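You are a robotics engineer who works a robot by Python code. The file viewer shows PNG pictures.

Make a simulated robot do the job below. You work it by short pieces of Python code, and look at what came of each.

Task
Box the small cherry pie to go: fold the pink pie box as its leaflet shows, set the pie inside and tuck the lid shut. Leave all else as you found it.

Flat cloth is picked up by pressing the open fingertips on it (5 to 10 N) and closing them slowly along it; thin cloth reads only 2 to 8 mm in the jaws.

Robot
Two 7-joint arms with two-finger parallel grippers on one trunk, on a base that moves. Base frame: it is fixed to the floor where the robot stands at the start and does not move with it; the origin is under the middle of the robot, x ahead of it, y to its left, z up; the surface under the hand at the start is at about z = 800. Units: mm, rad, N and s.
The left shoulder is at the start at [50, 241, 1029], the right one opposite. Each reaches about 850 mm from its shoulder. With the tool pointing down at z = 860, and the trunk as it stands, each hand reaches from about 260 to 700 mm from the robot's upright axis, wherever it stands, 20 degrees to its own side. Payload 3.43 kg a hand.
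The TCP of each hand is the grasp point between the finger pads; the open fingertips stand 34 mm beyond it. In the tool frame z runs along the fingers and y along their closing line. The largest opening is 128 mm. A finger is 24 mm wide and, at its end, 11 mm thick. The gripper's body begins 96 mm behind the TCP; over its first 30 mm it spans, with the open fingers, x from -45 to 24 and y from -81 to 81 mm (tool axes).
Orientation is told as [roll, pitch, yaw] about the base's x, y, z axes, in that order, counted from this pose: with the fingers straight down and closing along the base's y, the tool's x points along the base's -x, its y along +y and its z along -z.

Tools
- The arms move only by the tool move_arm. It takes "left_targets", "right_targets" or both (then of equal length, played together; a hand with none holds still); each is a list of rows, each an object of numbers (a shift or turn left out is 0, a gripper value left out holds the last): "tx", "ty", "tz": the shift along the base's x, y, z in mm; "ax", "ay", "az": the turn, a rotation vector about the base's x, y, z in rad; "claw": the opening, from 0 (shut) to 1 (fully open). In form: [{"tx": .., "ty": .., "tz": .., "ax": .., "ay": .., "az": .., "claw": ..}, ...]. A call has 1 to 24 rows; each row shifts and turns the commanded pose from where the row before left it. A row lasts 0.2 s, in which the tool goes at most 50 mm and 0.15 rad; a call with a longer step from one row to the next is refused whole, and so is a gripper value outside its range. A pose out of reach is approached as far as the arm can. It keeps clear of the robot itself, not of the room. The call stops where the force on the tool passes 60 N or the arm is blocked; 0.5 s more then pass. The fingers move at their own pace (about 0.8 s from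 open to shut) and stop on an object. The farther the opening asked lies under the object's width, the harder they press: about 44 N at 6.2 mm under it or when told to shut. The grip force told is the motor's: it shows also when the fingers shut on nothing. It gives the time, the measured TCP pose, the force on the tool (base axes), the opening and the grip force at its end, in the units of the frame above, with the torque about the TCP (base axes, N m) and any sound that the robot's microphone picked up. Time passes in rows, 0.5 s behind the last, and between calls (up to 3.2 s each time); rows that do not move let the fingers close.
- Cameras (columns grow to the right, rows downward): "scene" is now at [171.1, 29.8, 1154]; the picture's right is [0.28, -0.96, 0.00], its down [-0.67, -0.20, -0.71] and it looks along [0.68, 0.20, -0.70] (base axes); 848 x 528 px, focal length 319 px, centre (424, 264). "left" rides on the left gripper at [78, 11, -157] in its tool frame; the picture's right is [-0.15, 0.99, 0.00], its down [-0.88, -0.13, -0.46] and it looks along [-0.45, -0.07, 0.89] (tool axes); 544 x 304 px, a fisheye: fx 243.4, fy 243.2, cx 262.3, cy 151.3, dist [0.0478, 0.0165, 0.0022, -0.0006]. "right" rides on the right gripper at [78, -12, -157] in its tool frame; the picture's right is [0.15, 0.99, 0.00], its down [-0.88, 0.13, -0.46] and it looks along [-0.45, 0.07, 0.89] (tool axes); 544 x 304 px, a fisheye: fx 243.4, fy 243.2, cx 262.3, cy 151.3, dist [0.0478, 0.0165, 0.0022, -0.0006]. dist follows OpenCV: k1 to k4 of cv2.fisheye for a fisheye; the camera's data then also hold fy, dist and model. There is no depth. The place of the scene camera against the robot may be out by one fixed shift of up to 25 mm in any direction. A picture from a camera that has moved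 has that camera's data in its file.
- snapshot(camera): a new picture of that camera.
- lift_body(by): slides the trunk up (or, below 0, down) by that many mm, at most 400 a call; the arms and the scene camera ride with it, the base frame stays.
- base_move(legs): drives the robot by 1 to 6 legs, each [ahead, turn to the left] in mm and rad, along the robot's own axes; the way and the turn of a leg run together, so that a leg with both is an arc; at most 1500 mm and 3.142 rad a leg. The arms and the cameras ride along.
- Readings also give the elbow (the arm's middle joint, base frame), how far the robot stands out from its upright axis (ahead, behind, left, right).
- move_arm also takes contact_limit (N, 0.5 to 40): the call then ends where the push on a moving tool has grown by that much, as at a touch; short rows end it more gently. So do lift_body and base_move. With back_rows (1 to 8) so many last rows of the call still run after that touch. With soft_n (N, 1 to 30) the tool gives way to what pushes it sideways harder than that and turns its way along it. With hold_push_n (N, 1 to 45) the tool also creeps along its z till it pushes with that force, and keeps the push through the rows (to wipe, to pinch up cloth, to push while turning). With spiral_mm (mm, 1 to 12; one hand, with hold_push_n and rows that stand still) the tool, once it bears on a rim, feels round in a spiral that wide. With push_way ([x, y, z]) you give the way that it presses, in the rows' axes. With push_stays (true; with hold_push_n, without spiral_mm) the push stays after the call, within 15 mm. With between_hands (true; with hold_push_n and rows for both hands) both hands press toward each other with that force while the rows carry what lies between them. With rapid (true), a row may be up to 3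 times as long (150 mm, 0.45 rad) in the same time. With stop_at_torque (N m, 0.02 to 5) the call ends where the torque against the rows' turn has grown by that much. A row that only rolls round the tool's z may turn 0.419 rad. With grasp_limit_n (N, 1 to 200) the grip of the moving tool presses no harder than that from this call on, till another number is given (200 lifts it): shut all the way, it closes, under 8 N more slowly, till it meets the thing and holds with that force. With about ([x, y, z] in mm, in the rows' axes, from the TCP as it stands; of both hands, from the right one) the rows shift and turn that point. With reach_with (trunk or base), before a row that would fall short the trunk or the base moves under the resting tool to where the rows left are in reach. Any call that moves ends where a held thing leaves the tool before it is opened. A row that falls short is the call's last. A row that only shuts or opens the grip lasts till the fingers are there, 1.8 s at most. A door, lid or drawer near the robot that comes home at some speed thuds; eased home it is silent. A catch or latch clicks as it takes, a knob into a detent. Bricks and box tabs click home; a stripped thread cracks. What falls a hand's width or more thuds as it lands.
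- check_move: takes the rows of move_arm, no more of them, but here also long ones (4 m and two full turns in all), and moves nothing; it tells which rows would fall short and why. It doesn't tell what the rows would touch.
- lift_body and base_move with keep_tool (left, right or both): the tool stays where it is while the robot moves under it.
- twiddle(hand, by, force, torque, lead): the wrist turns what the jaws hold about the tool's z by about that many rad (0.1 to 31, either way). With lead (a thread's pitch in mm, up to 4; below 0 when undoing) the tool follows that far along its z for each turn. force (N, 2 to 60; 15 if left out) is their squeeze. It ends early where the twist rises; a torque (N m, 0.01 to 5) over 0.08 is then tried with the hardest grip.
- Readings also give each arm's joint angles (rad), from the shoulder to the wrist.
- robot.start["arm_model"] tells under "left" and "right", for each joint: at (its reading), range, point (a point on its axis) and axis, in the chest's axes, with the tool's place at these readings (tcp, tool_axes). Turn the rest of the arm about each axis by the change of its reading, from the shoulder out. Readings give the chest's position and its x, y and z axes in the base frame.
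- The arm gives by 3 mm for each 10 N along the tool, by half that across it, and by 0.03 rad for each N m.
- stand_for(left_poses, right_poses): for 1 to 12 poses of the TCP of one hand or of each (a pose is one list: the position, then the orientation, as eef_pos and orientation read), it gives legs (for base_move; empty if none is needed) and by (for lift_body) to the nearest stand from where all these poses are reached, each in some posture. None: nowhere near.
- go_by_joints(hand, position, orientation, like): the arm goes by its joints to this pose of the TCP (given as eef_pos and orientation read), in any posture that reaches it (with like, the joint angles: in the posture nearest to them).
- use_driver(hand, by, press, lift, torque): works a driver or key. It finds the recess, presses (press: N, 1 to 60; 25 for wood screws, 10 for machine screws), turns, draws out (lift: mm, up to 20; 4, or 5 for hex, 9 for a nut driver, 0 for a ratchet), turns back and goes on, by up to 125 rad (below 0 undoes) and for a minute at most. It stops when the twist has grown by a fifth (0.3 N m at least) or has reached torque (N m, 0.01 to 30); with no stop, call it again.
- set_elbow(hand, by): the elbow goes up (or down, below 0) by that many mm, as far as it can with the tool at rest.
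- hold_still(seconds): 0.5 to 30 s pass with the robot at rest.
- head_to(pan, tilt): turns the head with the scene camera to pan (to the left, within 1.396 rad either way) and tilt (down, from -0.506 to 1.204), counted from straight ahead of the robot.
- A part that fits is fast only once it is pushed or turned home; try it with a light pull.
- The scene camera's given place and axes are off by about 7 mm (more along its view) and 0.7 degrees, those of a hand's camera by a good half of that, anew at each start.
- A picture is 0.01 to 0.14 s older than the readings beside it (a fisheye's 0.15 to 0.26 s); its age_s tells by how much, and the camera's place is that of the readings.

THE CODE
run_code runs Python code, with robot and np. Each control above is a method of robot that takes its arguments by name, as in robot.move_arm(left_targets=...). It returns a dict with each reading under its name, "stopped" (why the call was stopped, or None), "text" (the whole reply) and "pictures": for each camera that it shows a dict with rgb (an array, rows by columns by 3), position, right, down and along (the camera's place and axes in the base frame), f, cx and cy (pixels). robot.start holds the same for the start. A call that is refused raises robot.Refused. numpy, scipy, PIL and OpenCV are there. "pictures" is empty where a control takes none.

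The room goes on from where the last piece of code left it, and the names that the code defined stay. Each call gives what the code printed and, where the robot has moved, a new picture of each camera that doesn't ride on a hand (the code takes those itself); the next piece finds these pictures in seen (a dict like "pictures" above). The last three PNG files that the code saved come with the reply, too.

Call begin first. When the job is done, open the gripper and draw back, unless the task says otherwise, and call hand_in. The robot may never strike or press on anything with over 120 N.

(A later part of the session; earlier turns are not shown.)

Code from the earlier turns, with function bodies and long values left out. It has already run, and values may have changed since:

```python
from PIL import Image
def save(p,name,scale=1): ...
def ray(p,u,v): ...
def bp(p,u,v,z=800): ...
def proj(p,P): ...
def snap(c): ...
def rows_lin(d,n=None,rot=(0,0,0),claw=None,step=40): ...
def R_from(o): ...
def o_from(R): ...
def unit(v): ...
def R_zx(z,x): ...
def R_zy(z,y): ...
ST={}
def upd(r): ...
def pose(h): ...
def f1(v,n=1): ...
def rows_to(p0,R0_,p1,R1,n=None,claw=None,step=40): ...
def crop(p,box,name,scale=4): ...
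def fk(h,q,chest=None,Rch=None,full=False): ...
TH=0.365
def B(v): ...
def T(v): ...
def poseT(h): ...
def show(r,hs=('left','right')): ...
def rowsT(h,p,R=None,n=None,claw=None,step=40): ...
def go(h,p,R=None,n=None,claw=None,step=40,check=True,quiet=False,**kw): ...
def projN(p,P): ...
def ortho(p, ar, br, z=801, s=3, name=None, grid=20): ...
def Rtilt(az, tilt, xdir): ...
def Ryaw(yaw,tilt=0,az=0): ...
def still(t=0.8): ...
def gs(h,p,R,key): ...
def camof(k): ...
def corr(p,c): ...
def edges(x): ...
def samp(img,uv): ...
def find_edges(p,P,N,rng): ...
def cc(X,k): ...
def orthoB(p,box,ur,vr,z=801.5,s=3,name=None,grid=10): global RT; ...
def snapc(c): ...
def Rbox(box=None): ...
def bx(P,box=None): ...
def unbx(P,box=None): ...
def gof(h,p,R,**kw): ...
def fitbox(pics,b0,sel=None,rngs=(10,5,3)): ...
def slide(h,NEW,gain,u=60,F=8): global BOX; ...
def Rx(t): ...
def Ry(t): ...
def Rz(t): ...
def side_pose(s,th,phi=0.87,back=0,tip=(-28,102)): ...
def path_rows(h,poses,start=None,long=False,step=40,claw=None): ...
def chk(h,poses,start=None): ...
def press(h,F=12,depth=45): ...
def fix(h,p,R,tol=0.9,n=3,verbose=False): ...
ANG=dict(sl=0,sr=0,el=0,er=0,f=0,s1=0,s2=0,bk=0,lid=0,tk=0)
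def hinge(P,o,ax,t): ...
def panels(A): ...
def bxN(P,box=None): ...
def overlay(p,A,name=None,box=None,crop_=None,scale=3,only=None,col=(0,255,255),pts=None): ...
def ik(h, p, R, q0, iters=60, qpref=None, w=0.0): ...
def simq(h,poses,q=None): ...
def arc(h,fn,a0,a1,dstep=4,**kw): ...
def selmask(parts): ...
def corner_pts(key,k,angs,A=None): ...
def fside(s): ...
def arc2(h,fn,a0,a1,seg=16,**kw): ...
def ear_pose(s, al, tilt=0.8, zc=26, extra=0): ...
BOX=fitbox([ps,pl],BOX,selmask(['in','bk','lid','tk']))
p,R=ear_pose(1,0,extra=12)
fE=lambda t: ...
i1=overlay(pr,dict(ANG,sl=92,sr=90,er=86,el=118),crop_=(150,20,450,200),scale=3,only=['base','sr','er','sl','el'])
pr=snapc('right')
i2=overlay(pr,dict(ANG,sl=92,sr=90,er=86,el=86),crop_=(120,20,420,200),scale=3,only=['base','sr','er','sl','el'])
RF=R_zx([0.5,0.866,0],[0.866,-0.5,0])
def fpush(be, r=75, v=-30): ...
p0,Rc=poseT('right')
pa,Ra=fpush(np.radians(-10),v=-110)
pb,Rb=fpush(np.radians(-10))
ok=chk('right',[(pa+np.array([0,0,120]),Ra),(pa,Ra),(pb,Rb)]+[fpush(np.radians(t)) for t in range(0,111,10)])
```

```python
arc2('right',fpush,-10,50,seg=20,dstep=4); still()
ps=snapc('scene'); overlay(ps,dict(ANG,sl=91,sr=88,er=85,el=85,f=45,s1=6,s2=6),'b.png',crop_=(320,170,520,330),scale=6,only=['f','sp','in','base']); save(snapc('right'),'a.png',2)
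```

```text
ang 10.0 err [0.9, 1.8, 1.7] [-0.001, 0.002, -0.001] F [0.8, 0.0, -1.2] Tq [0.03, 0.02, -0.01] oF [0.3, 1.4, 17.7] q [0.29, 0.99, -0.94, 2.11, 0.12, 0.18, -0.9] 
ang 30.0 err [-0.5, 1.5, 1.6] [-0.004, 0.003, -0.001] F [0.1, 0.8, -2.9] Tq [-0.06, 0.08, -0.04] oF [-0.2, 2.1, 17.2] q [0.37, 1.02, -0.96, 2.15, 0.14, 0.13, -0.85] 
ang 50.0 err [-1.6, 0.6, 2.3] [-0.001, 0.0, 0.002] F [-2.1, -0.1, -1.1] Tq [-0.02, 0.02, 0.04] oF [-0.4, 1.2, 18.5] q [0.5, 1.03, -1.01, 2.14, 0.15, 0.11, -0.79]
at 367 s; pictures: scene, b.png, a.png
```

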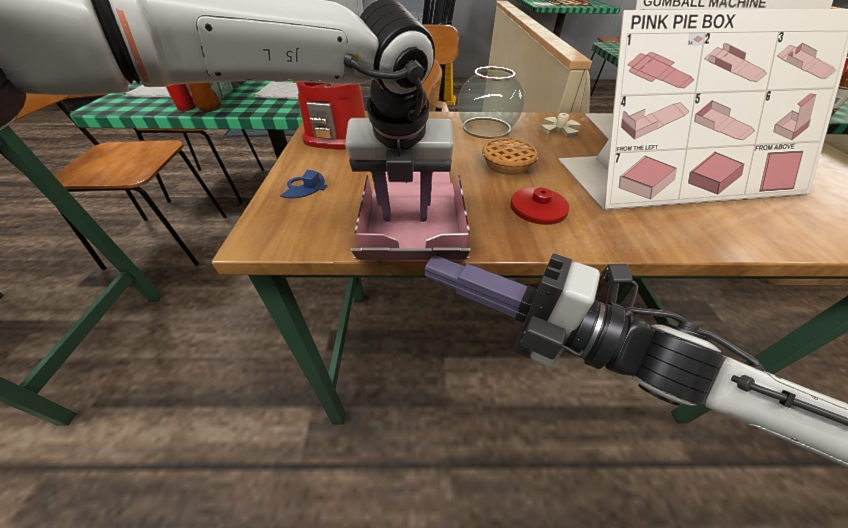

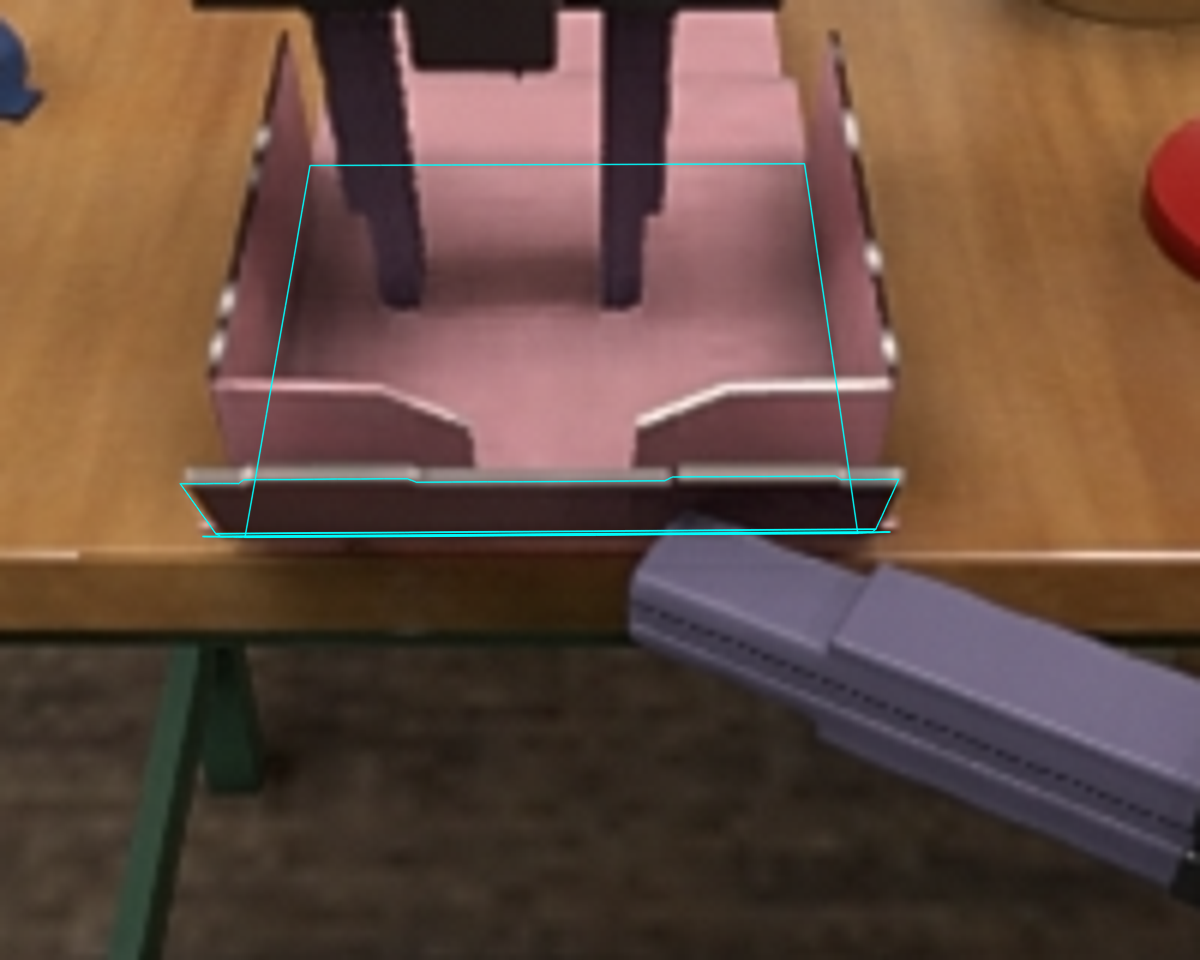

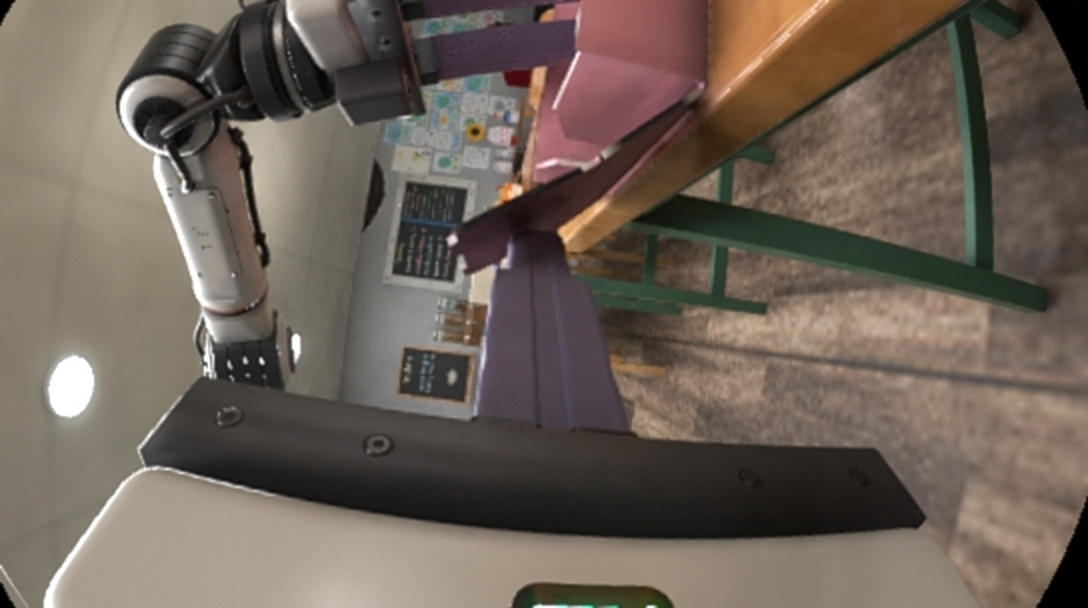

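```python
arc2('right',fpush,50,90,seg=20,dstep=4); still()
ps=snapc('scene'); overlay(ps,dict(ANG,sl=91,sr=88,er=85,el=85,f=85,s1=6,s2=6),'b.png',crop_=(320,150,520,310),scale=6,only=['f','sp','in','base']); overlay(snapc('right'),dict(ANG,sl=91,sr=88,er=85,el=85,f=85,s1=6,s2=6),'a.png',scale=2.5,only=['f','sp','in','sr']);
```

```text
ang 70.0 err [-2.4, 0.8, 1.0] [0.001, -0.001, 0.002] F [-1.3, -0.0, 0.8] Tq [0.02, -0.02, 0.04] oF [0.3, 2.0, 16.6] q [0.63, 1.03, -1.08, 2.1, 0.17, 0.12, -0.73] 
ang 90.0 err [-0.5, 0.9, 1.2] [0.001, -0.001, 0.002] F [-2.0, 0.2, 0.0] Tq [-0.01, -0.01, 0.02] oF [1.4, 1.8, 17.0] q [0.75, 1.0, -1.16, 2.01, 0.16, 0.14, -0.67]
at 371 s; pictures: scene, b.png, a.png
```

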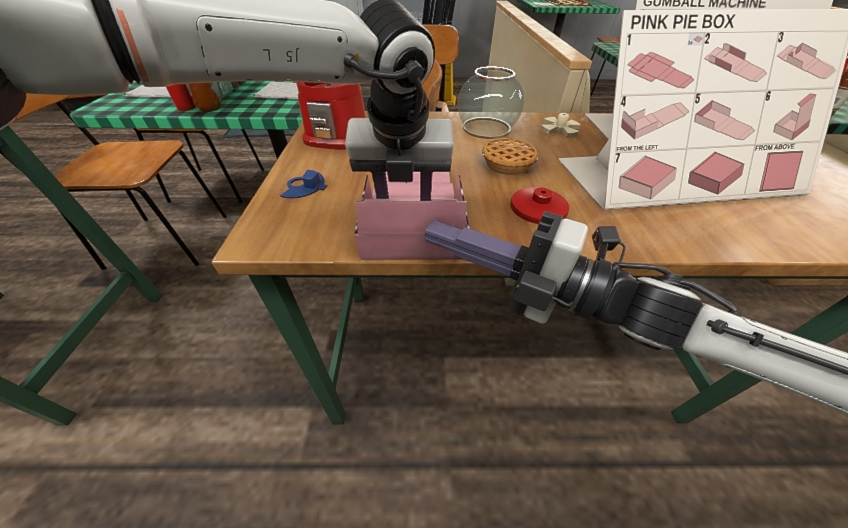

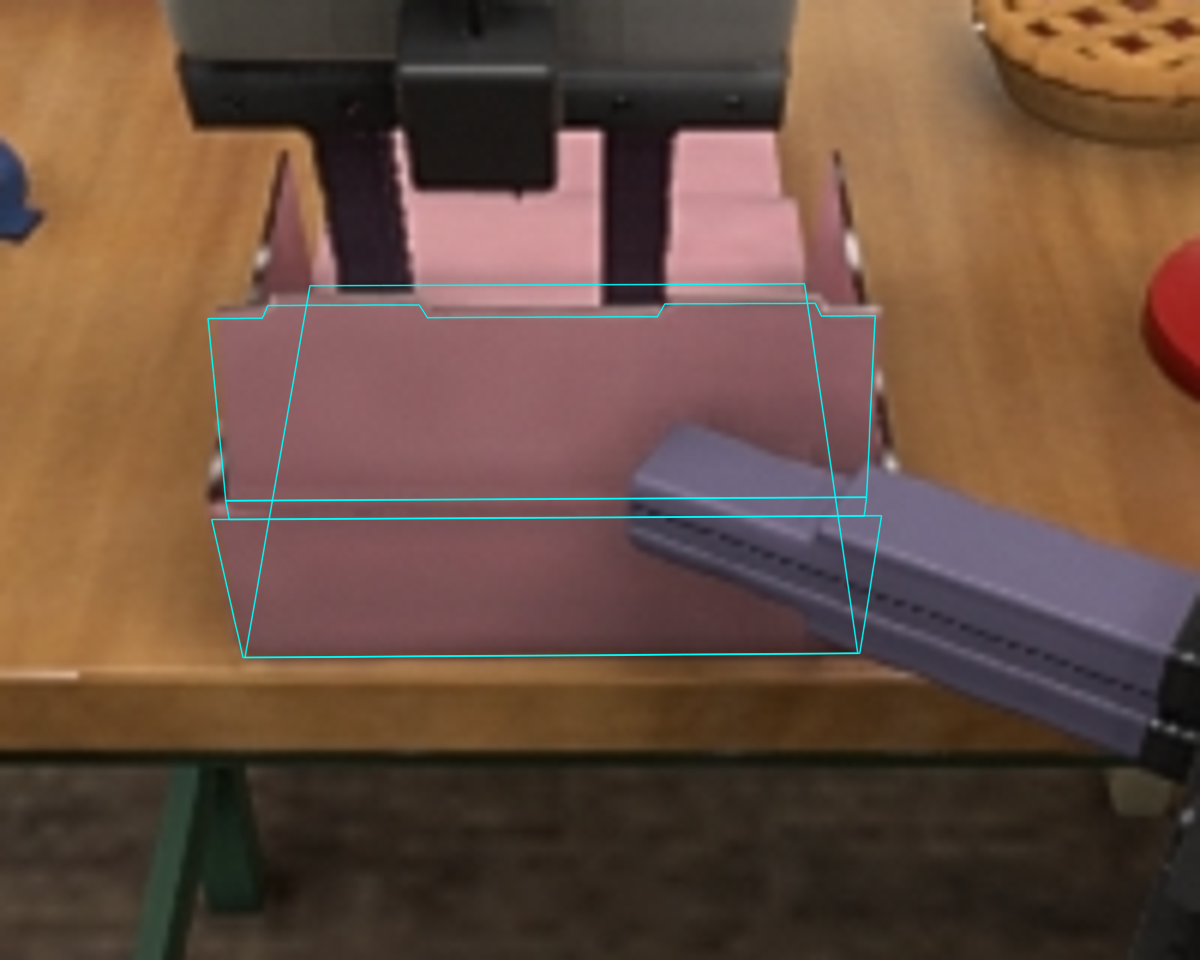

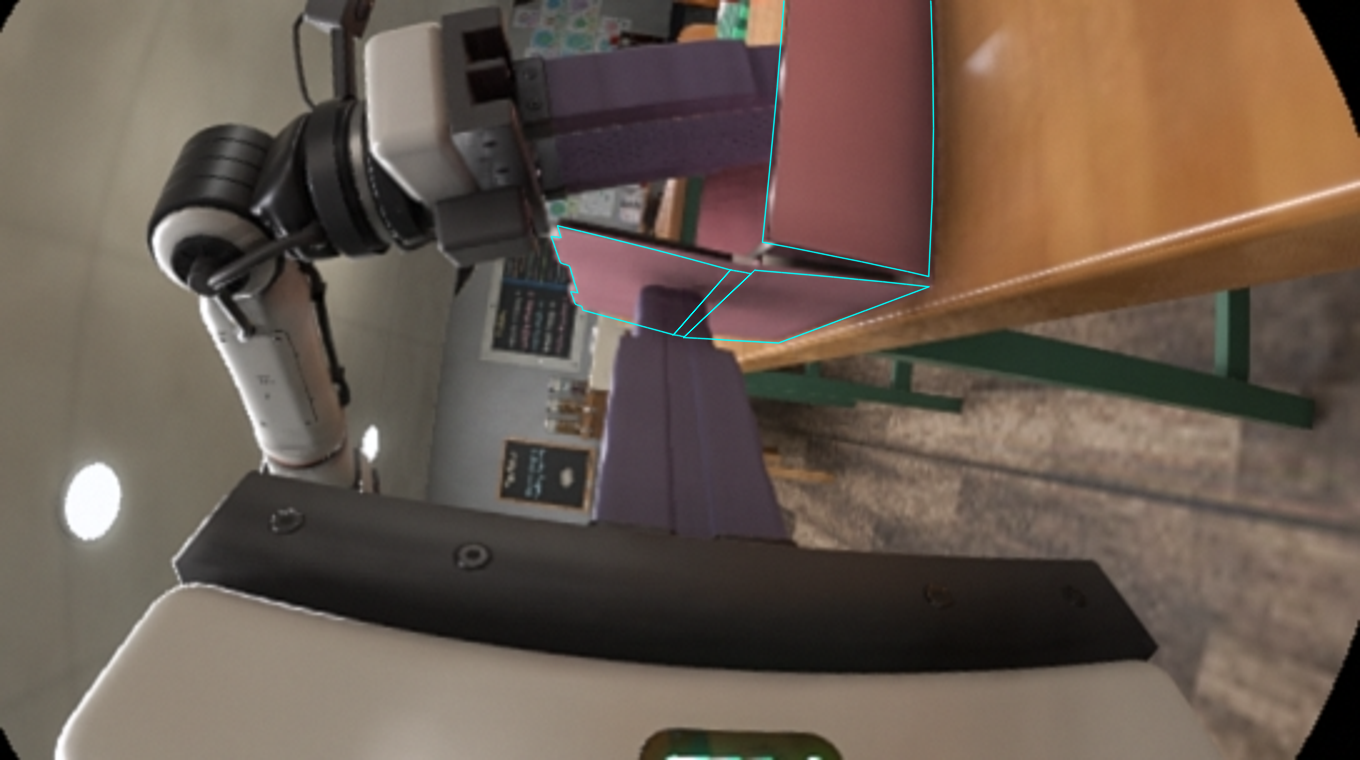

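```python
def frontview():
    pr=snapc('right')
    P=np.array([panels(dict(ANG,f=a))['f'][2] for a in range(40,91,10)])
    P2=np.array([panels(dict(ANG,f=a))['in'][10] for a in range(40,91,10)])
    return overlay(pr,None,crop_=(190,0,400,150),scale=4,pts=np.vstack([P,P2]))
arc2('right',fpush,90,46,seg=50,dstep=5); still(1.5); i1=frontview()
arc2('right',fpush,46,90,seg=50,dstep=4); 
for i in range(2): r=still(30); print(r['right_ft_force'],r['right_ft_torque'])
arc2('right',fpush,90,46,seg=50,dstep=5); still(1.5); i2=frontview()
Image.fromarray(np.hstack([i1,i2])).save('a.png')
```

```text
ang 46.0 err [1.0, 1.9, 0.1] [0.001, -0.001, -0.0] F [-0.7, -0.2, -0.5] Tq [-0.0, -0.01, -0.01] oF [1.0, 0.9, 17.5] q [0.47, 1.03, -1.0, 2.14, 0.14, 0.12, -0.78] 
ang 90.0 err [-1.1, 1.2, 3.2] [0.001, -0.001, 0.002] F [-0.9, -0.2, 0.2] Tq [0.04, -0.0, 0.01] oF [0.4, 2.2, 17.8] q [0.75, 0.99, -1.16, 2.02, 0.15, 0.14, -0.66] 
[-1.0, -0.1, 0.1] [-0.01, 0.01, 0.04]
[-1.5, -0.5, 0.1] [0.04, -0.01, 0.04]
ang 46.0 err [-1.2, -0.3, 2.2] [-0.001, 0.0, -0.0] F [0.2, 0.5, -0.5] Tq [-0.01, 0.01, 0.01] oF [0.2, 0.8, 16.9] q [0.46, 1.03, -0.99, 2.15, 0.12, 0.12, -0.77]
at 442 s; pictures: scene, a.png
```

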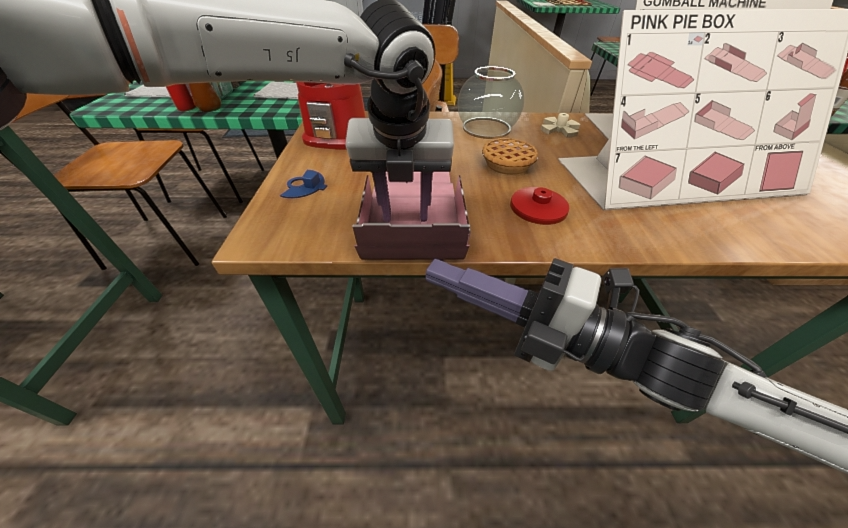

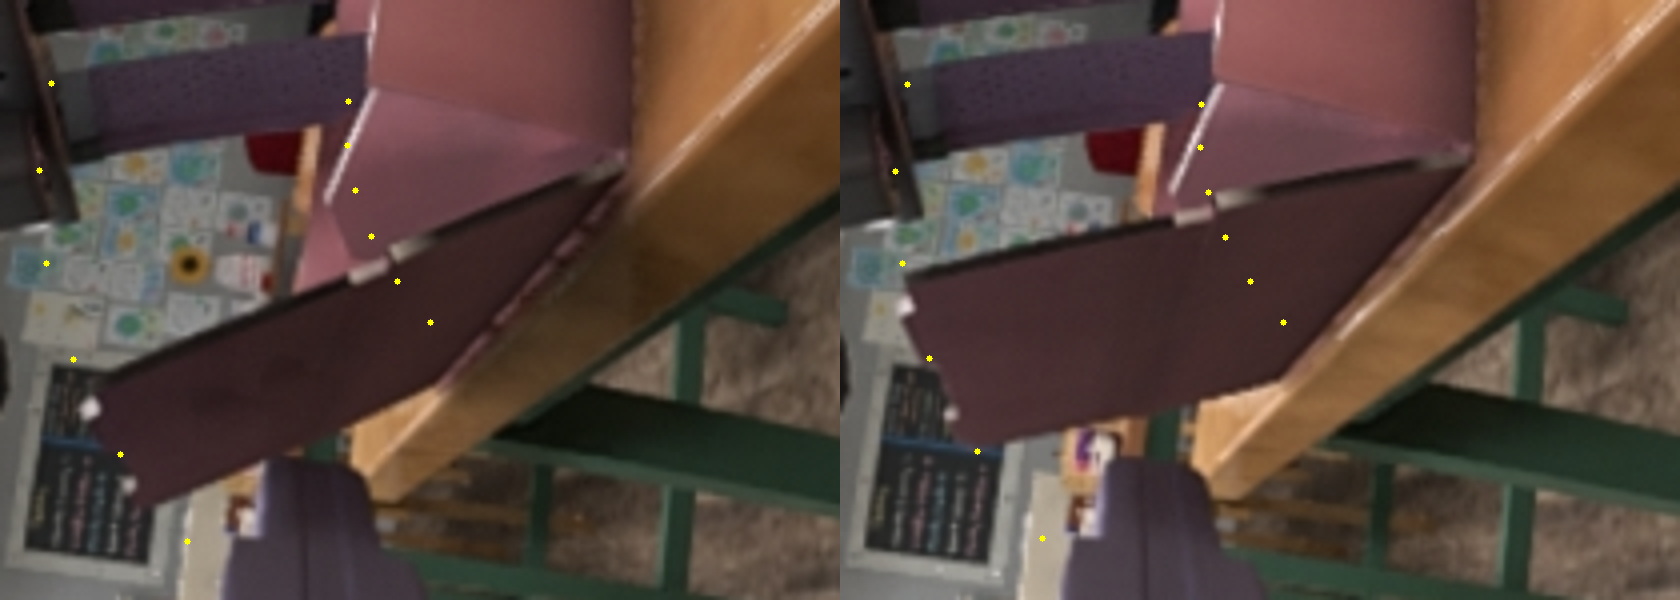

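```python
still(15); i1=frontview(); still(30); i2=frontview()
Image.fromarray(np.hstack([i1,i2])).save('a.png')
```

```text
at 487 s; pictures: scene, a.png
```

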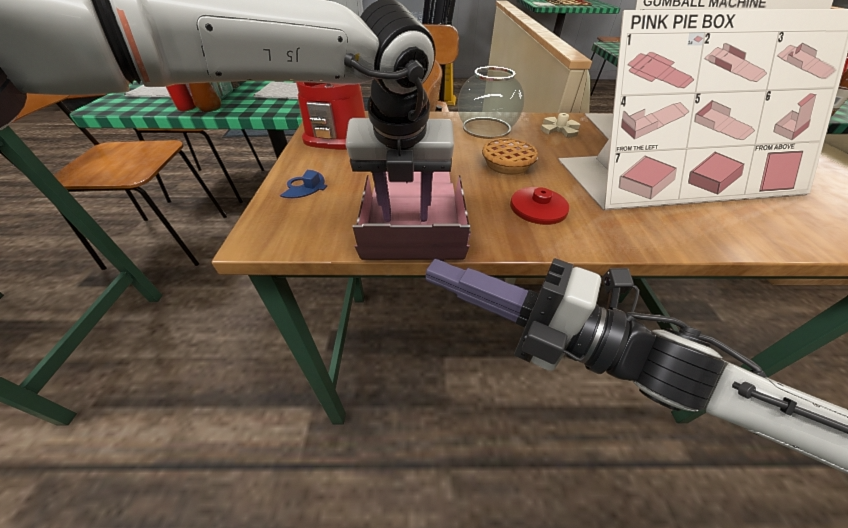

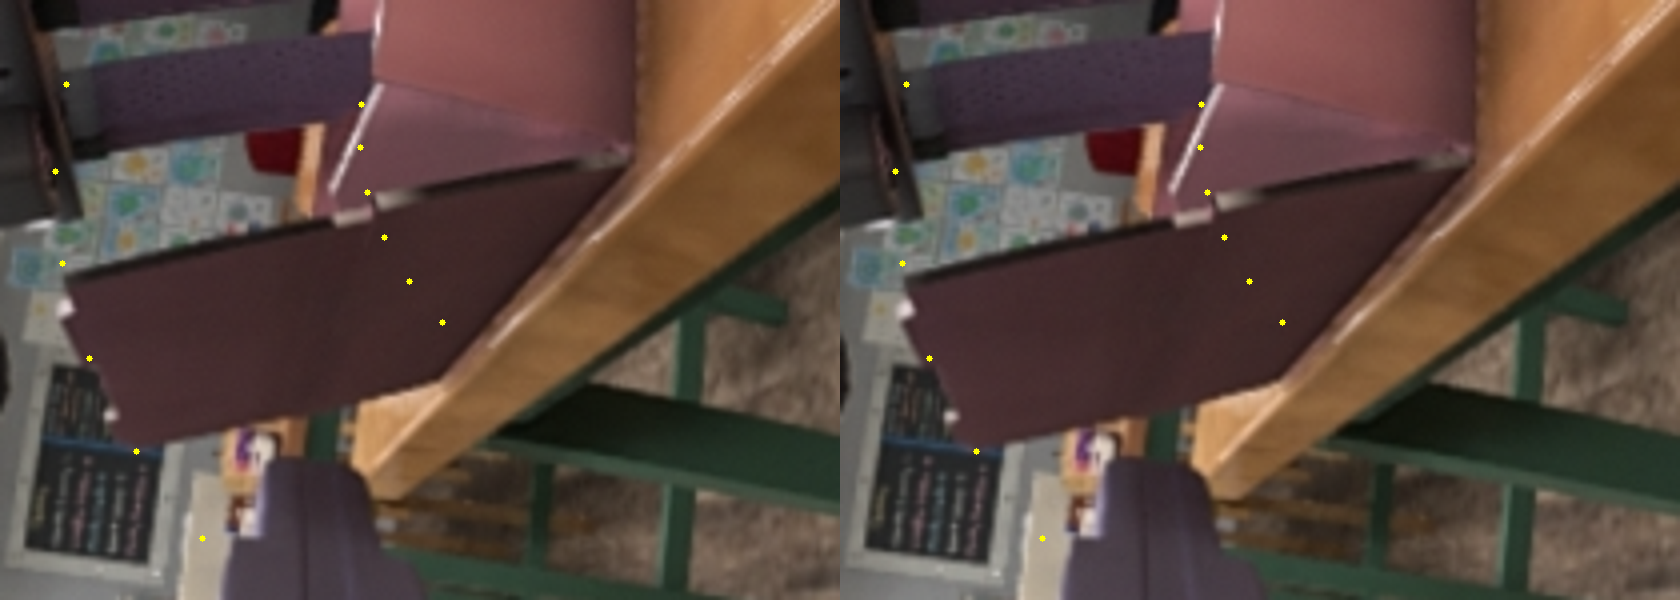

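```python
p0,Rc=poseT('right'); go('right',p0+np.array([-10,-60,0]),quiet=True); 
p0,Rc=poseT('right'); go('right',p0+np.array([0,-30,130]),quiet=True)
RV=Ryaw(-np.pi/2)
print(chk('right',[(bx([-60,-150,190]),Rbox()@Ryaw(-1.0,0.2)),(bx([-70,-100,190]),Rbox()@RV)]))
upd(robot.move_arm(left_targets=rows_lin(B([10,0,120]),n=5)))
tl=np.radians(35)
RH=R_zx([0,-np.sin(tl),-np.cos(tl)],[0,1,0])
RH2=R_zx([0,-np.sin(tl),-np.cos(tl)],[0,-1,0])
def tip2tcp(tip,R): return np.array(tip,float)-34*R[:,2]
for R in (RH,RH2):
    chk('left',[(bx(tip2tcp([40,5,130],R)),Rbox()@R),(bx(tip2tcp([40,5,10],R)),Rbox()@R)])
```

```text
every row is in reach
True
every row is in reach
every row is in reach
at 490 s; pictures: scene
```

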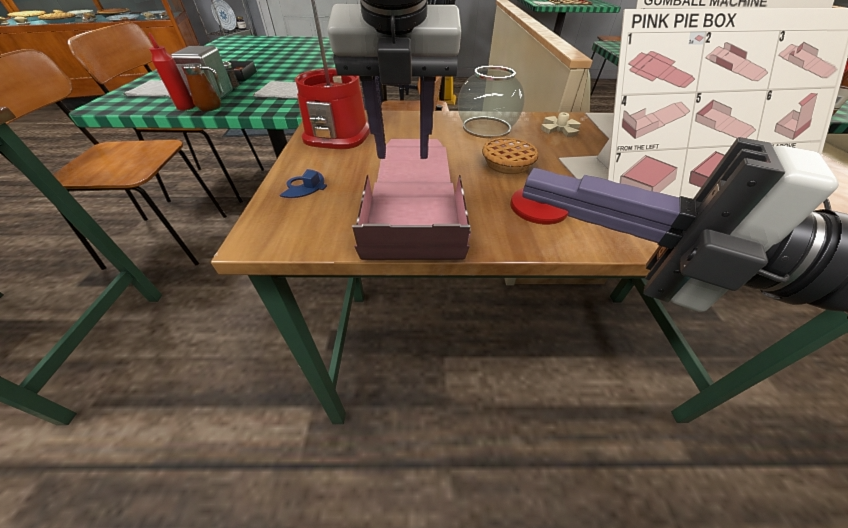

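```python
go('right',bx([-110,-170,190]),Rbox()@Ryaw(-1.0,0.2),quiet=True)
go('right',bx([-150,-110,190]),Rbox()@RV,quiet=True)
go('left',bx(tip2tcp([35,5,140],RH)),Rbox()@RH,claw=40/128,quiet=True)
r=upd(robot.base_move(legs=[[75,0]])); print(T(r['robot x, y, heading'][:2]+[0]),r['robot x, y, heading'][2]-TH)
still(); ps=snapc('scene'); pl=snapc('left'); b=fitbox([ps,pl],BOX,selmask(['bk','lid','tk'])); show(ST)
A=dict(ANG,sl=90,sr=88,er=85,el=85,f=68)
overlay(ps,A,'b.png',crop_=(300,130,540,330),scale=5); overlay(pl,A,'a.png',scale=2.5);
```

```text
[-49.6 -62.4   0. ] 0.0
box [385.547, -66.757, 0.014] [36, 29] 0.1
t=500.8 stopped=None chest z 1032.7
 left T-pos [500.6, -40.1, 966.0] z[0.0, -0.57, -0.82] y[1.0, 0.01, -0.0] F [0.2, -0.2, 0.5] Tq [-0.02, 0.03, 0.01] w 39.7 g 0.1
    q [1.862, 0.445, -1.646, 1.227, -0.908, 1.272, 2.339] elbow [277.0, 289.0, 1114.0]
 right T-pos [316.9, -177.2, 988.9] z[-0.0, -0.0, -1.0] y[-1.0, -0.02, 0.0] F [-0.4, -0.5, 0.6] Tq [0.01, -0.03, 0.02] w 0.0 g 33.7
    q [2.192, 0.583, -1.662, 1.88, -0.997, 1.658, 2.85] elbow [218.0, -461.0, 1185.0]
at 501 s; pictures: scene, b.png, a.png
```

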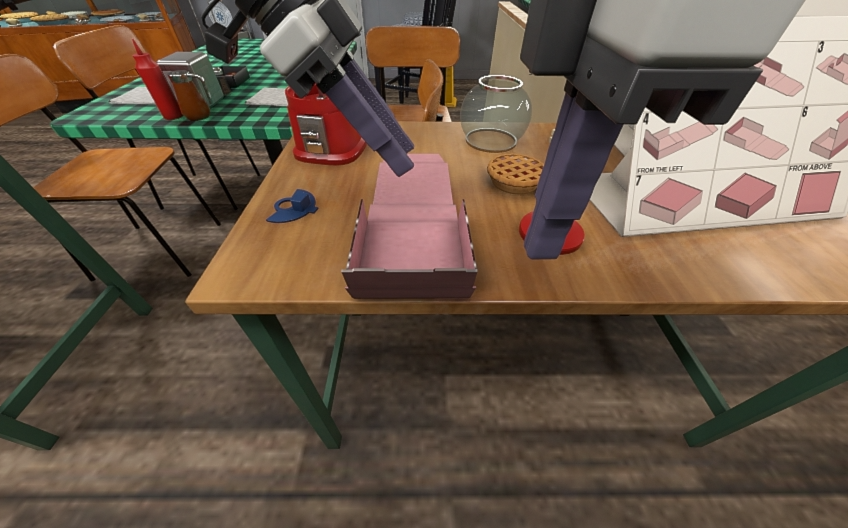

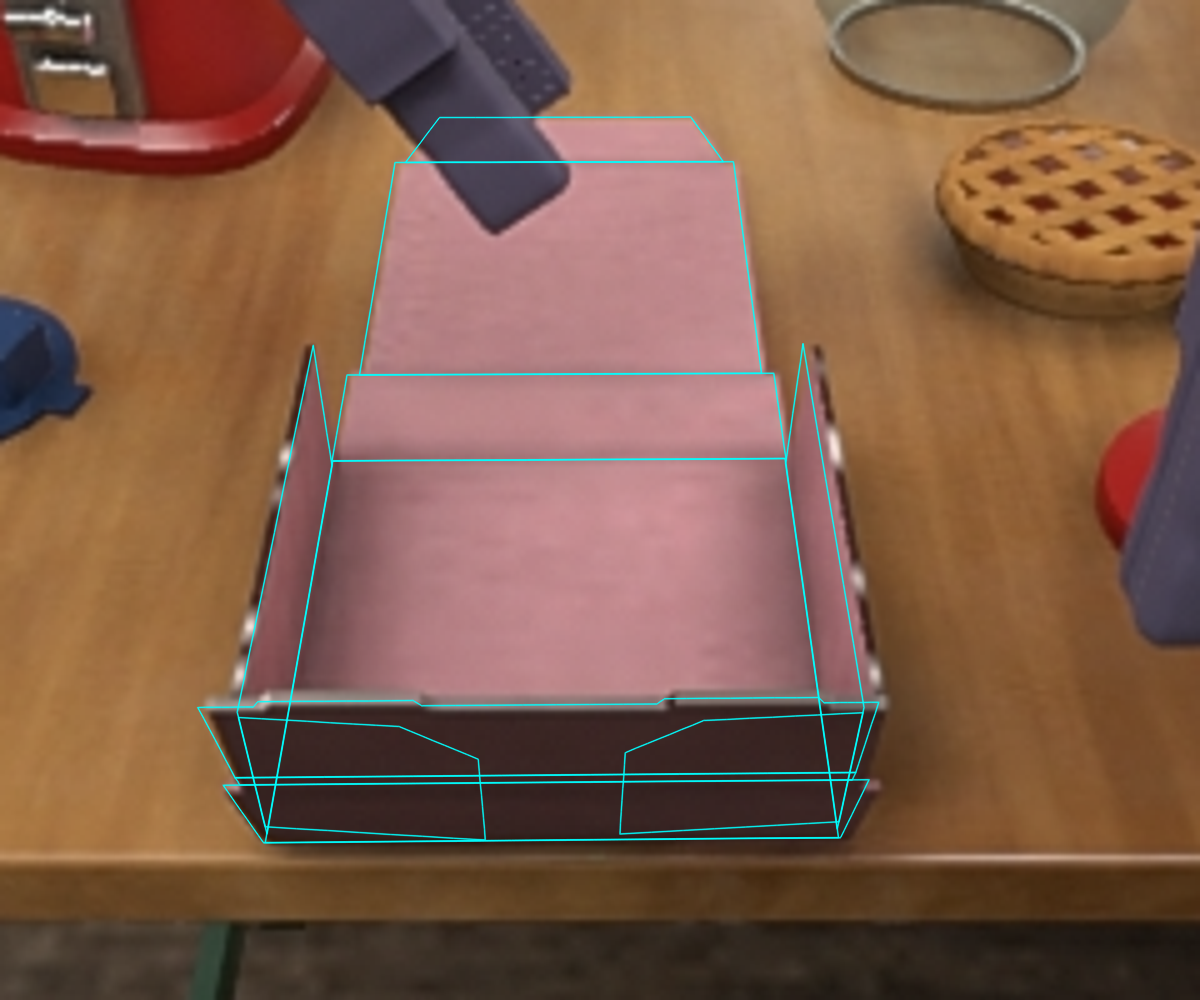

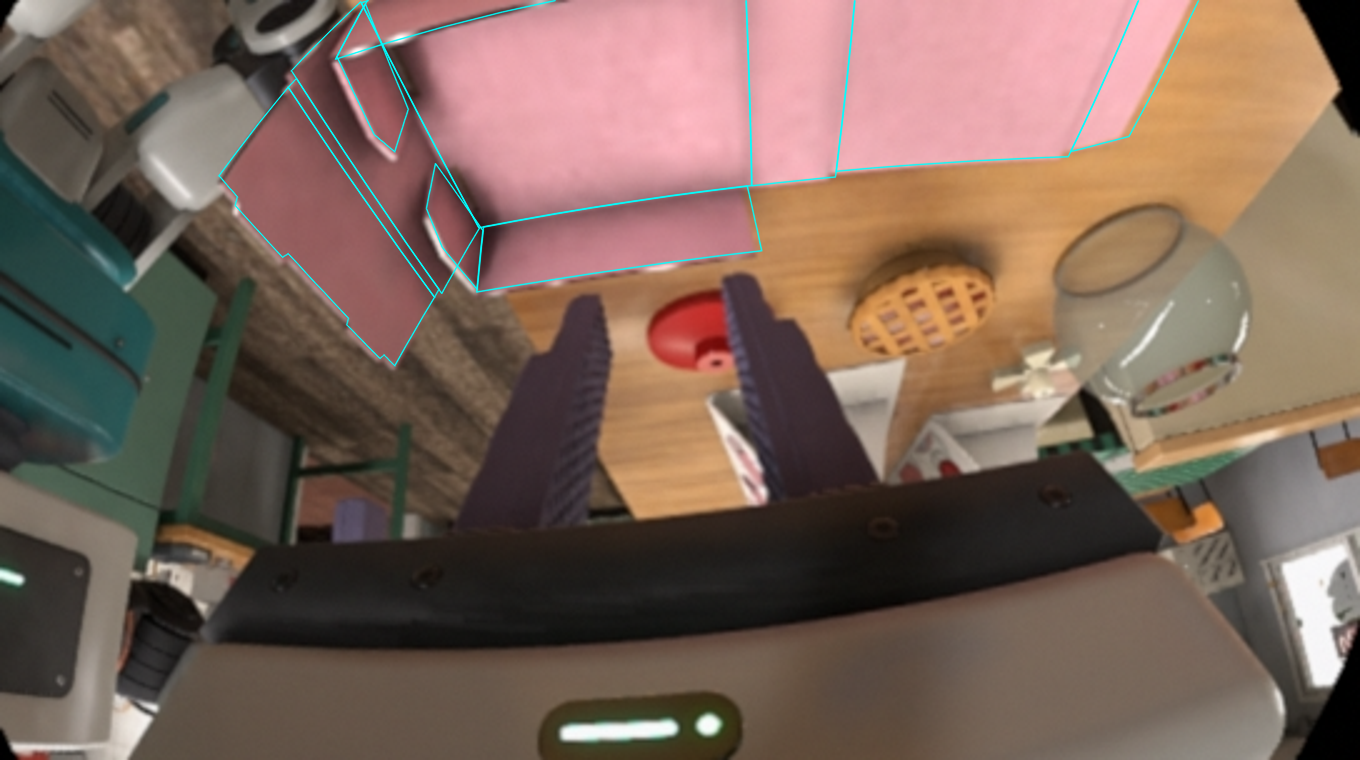

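```python
BOX=np.array([390.8,-66,0.014])
go('left',bx(tip2tcp([114,5,120],RH)),Rbox()@RH,quiet=True)
gof('left',bx(tip2tcp([114,5,22],RH)),Rbox()@RH)
press('left',18,24)
W=38
def roll_c(g,rho):
    H2=np.array([-3+5.5*np.sin(g/2),50+5.5*np.cos(g/2)]); d=np.array([np.sin(g),np.cos(g)]); n=np.array([-np.cos(g),np.sin(g)])
    return H2+rho*d+n
def rv_pose(uf,zt,w,v=0): return bx([uf-w/2,v,zt+34]),Rbox()@RV
def froll(g):
    d=np.degrees(g)
    if d<0:   # the whole flap still leans out
        return rv_pose(-3+88*np.sin(g)-12-8*min(1,-d/20),1+90*np.cos(g)+2.5,W)
    rho=np.interp(d,[0,90,135],[38,38,36]); c=roll_c(g,rho)
    off=np.interp(d,[80,125],[11,0])
    if d>80:
        rho2=np.interp(d,[80,90,135],[27,27,36]); c2=roll_c(g,rho2)
        if d>=90: return rv_pose(c2[0],c2[1],W)
    return rv_pose(c[0]-11,c[1],W)
for d in range(-25,140,10): print(d,f1(unbx(froll(np.radians(d))[0])))
p,R=froll(np.radians(-26))
chk('right',[(p+np.array([-10,0,50]),R),(p,R)]+[froll(np.radians(t)) for t in range(-20,141,10)]+[rv_pose(3.5,16,8)])
```

```text
left err [0.2, 1.8, -1.5]
t=508.5 stopped=None chest z 1033.6
 left T-pos [504.3, -37.6, 836.9] z[0.01, -0.59, -0.81] y[1.0, 0.01, 0.0] F [-2.3, 2.2, 17.5] Tq [-0.13, 0.16, -0.1] w 39.7 g 0.0
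    q [1.642, 0.487, -1.709, 1.302, -1.002, 1.054, 2.243] elbow [282.0, 305.0, 1050.0]
-25 [-79.2, 0.0, 119.1]
-15 [-62.8, -0.0, 124.4]
-5 [-43.7, 0.0, 127.2]
5 [-30.4, -0.0, 127.4]
15 [-23.4, 0.0, 126.4]
25 [-16.7, 0.0, 124.2]
35 [-10.4, -0.0, 120.9]
45 [-4.7, -0.0, 116.7]
55 [0.1, 0.0, 111.5]
65 [4.0, 0.0, 105.6]
75 [6.8, 0.0, 99.2]
85 [8.5, 0.0, 92.4]
95 [10.0, -0.0, 86.3]
105 [11.6, -0.0, 80.5]
115 [12.1, 0.0, 74.3]
125 [11.3, -0.0, 67.9]
135 [9.2, 0.0, 61.4]
every row is in reach
at 509 s; pictures: scene
```

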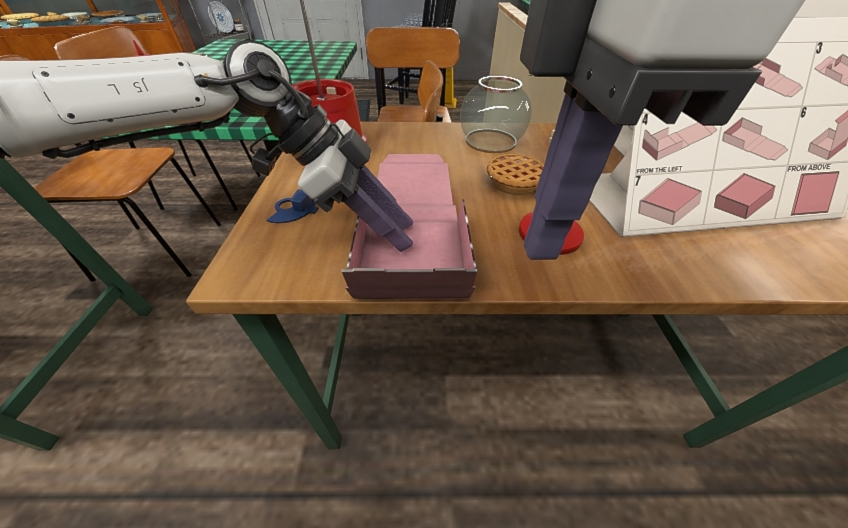

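```python
def froll(g):
    d=np.degrees(g)
    if d<0: return rv_pose(-3+85*np.sin(g)-12-10*min(1,-d/20),1+84.5*np.cos(g),W)
    if d>=90:
        c2=roll_c(g,np.interp(d,[90,135],[27,36])); return rv_pose(c2[0],c2[1],W)
    c=roll_c(g,np.interp(d,[0,45,90],[30,35,38])); return rv_pose(c[0]-11,c[1],W)
p,R=froll(np.radians(-27))
go('right',p+np.array([-5,0,55]),R,claw=W/128,quiet=True); gof('right',p,R)
arc2('right',froll,-27,0,seg=27,dstep=3)
arc2('right',froll,0,60,seg=30,dstep=5); still()
A=dict(ANG,sl=90,sr=88,er=90,el=90,f=90,s1=30,s2=30)
overlay(snapc('right'),A,'a.png',scale=2.5,only=['f','sp','in']); overlay(snapc('left'),A,'b.png',scale=2.5,only=['f','sp','in']);
```

```text
right err [-0.3, -0.7, -0.2]
ang 0.0 err [-0.2, -1.2, -2.6] [0.002, 0.0, 0.003] F [-0.6, 0.1, 1.4] Tq [-0.02, 0.02, -0.03] oF [-1.7, 1.4, 18.2] q [2.12, 0.21, -1.84, 1.64, -1.04, 1.42, 2.86] 
ang 30.0 err [-0.5, -1.0, -3.6] [0.004, 0.008, 0.005] F [-4.2, 1.0, -1.6] Tq [0.05, 0.14, -0.01] oF [-0.1, 0.3, 16.5] q [2.09, 0.19, -1.84, 1.56, -1.04, 1.44, 2.81] 
ang 60.0 err [1.8, -0.4, -1.6] [-0.0, 0.005, 0.003] F [-3.7, -1.6, 1.5] Tq [-0.06, 0.09, -0.04] oF [0.8, 1.2, 16.3] q [2.06, 0.17, -1.86, 1.49, -1.06, 1.43, 2.77]
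at 518 s; pictures: scene, a.png, b.png
```

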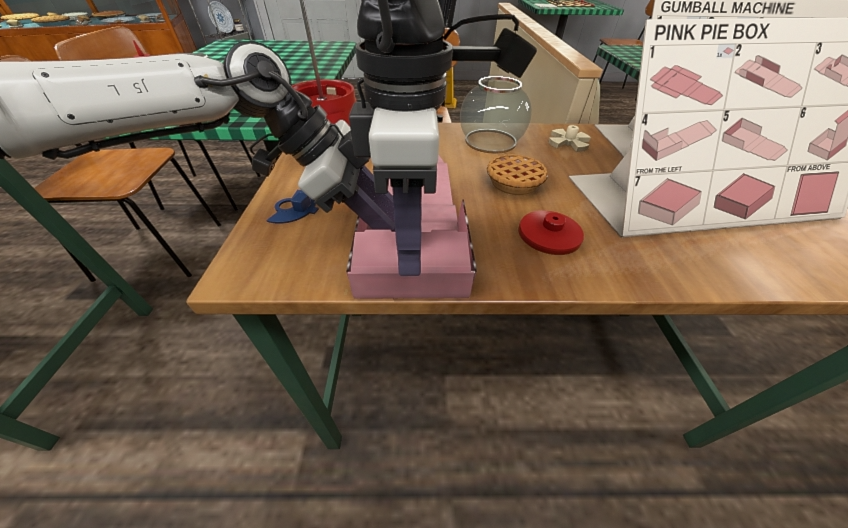

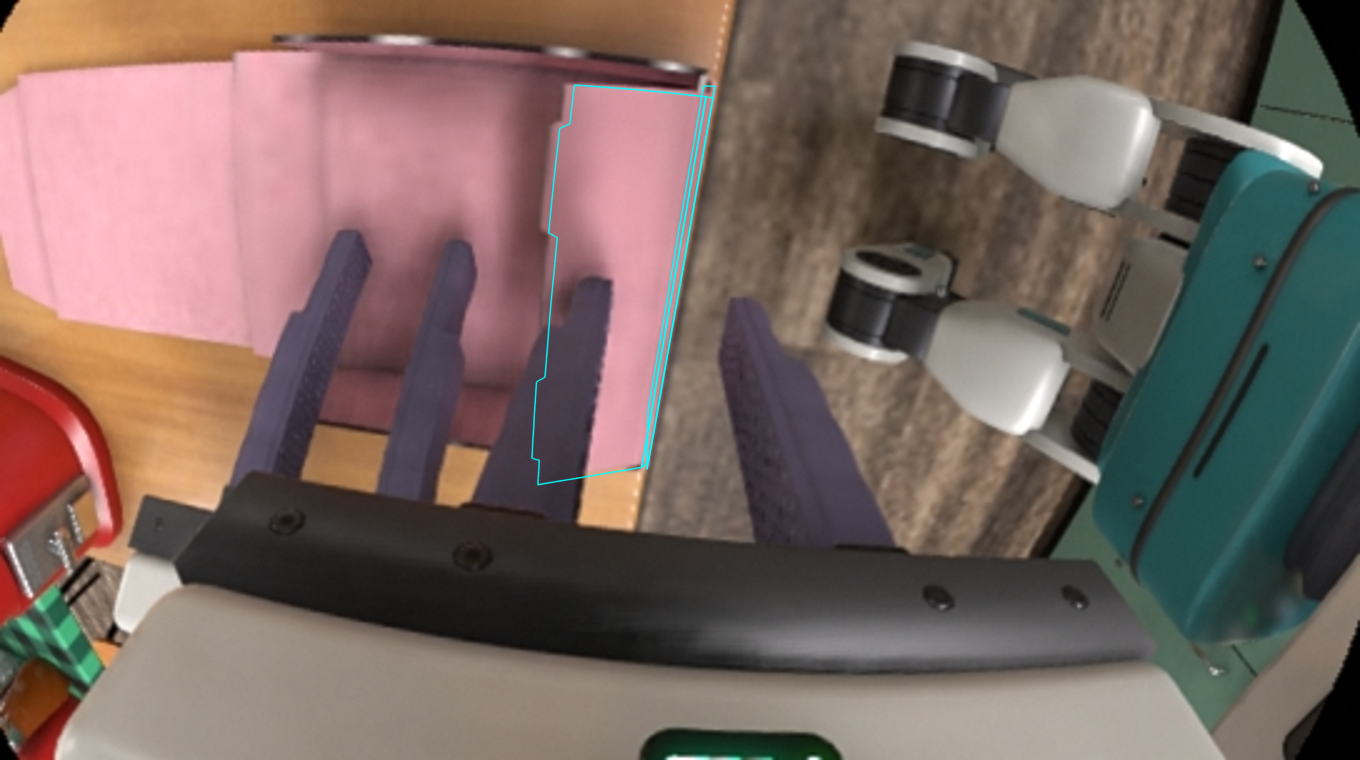

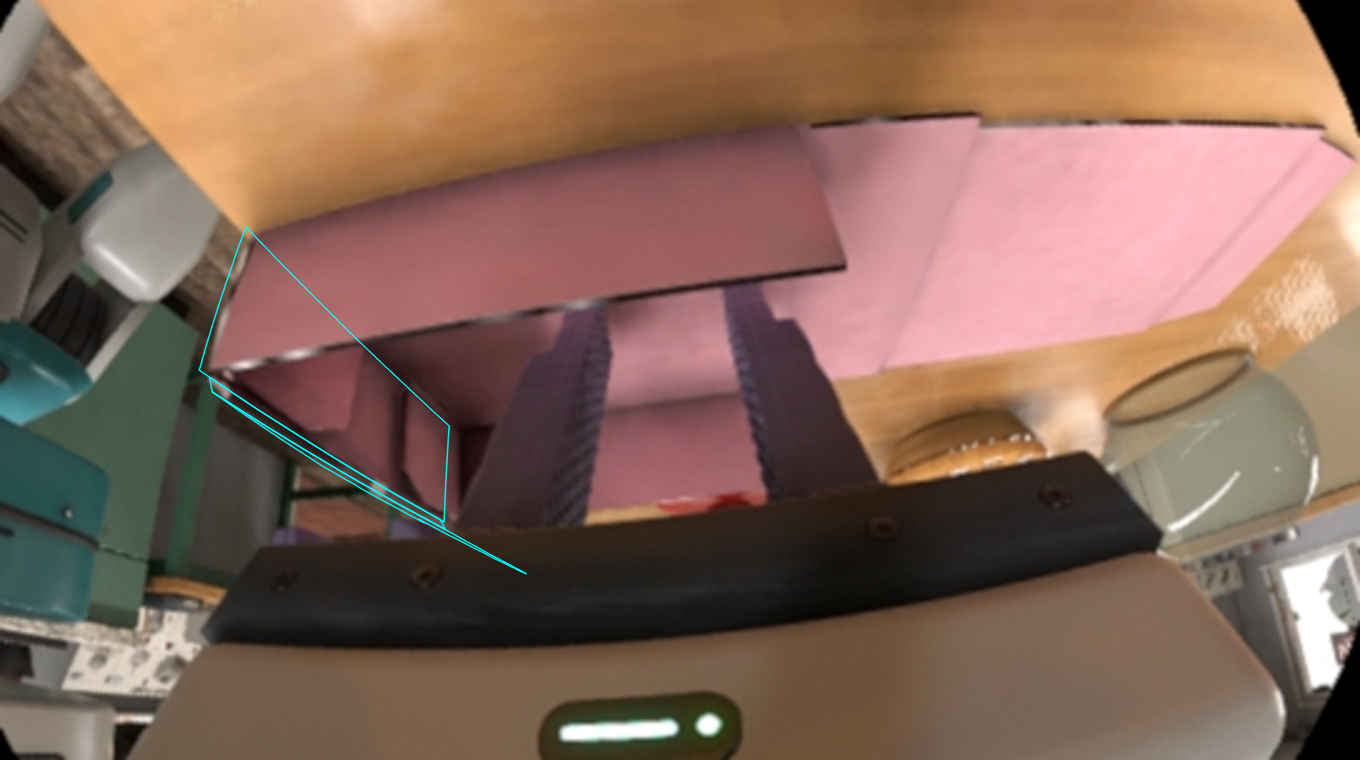

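```python
print(fix('right',*froll(np.radians(60))))
arc2('right',froll,60,110,seg=13,dstep=3); still()
A=dict(ANG,sl=90,sr=88,er=90,el=90,f=90,s1=55,s2=55)
overlay(snapc('right'),None,'a.png',crop_=(150,0,400,220),scale=5,only=['f','sp','in']); overlay(snapc('scene'),None,'b.png',crop_=(330,190,500,320),scale=7,only=['f','sp','in']);
overlay(snapc('left'),None,'c.png',crop_=(60,60,280,230),scale=5);
```

```text
[-0.4 -0.1  1. ]
ang 72.5 err [-0.7, -0.1, -0.8] [0.007, -0.005, 0.0] F [-0.7, 1.5, 1.6] Tq [0.04, -0.01, 0.09] oF [0.5, 0.4, 17.8] q [2.05, 0.17, -1.87, 1.5, -1.08, 1.41, 2.78] 
ang 85.0 err [-0.6, 0.7, 0.7] [0.007, -0.005, -0.002] F [-2.9, 2.1, 1.9] Tq [0.07, -0.01, 0.03] oF [0.4, 0.3, 16.4] q [2.04, 0.17, -1.88, 1.49, -1.09, 1.4, 2.77] 
ang 97.5 err [-2.2, 0.6, 0.6] [0.002, -0.004, -0.006] F [-2.3, 0.5, 4.2] Tq [0.04, 0.0, 0.01] oF [0.4, 1.3, 16.3] q [2.03, 0.16, -1.89, 1.49, -1.1, 1.39, 2.78] 
ang 110.0 err [-0.5, 0.5, 1.0] [0.003, -0.01, -0.004] F [-0.8, 0.1, 3.6] Tq [-0.0, -0.04, -0.01] oF [0.2, 1.1, 17.2] q [2.02, 0.16, -1.89, 1.49, -1.11, 1.38, 2.78]
at 527 s; pictures: scene, a.png, b.png, c.png
```

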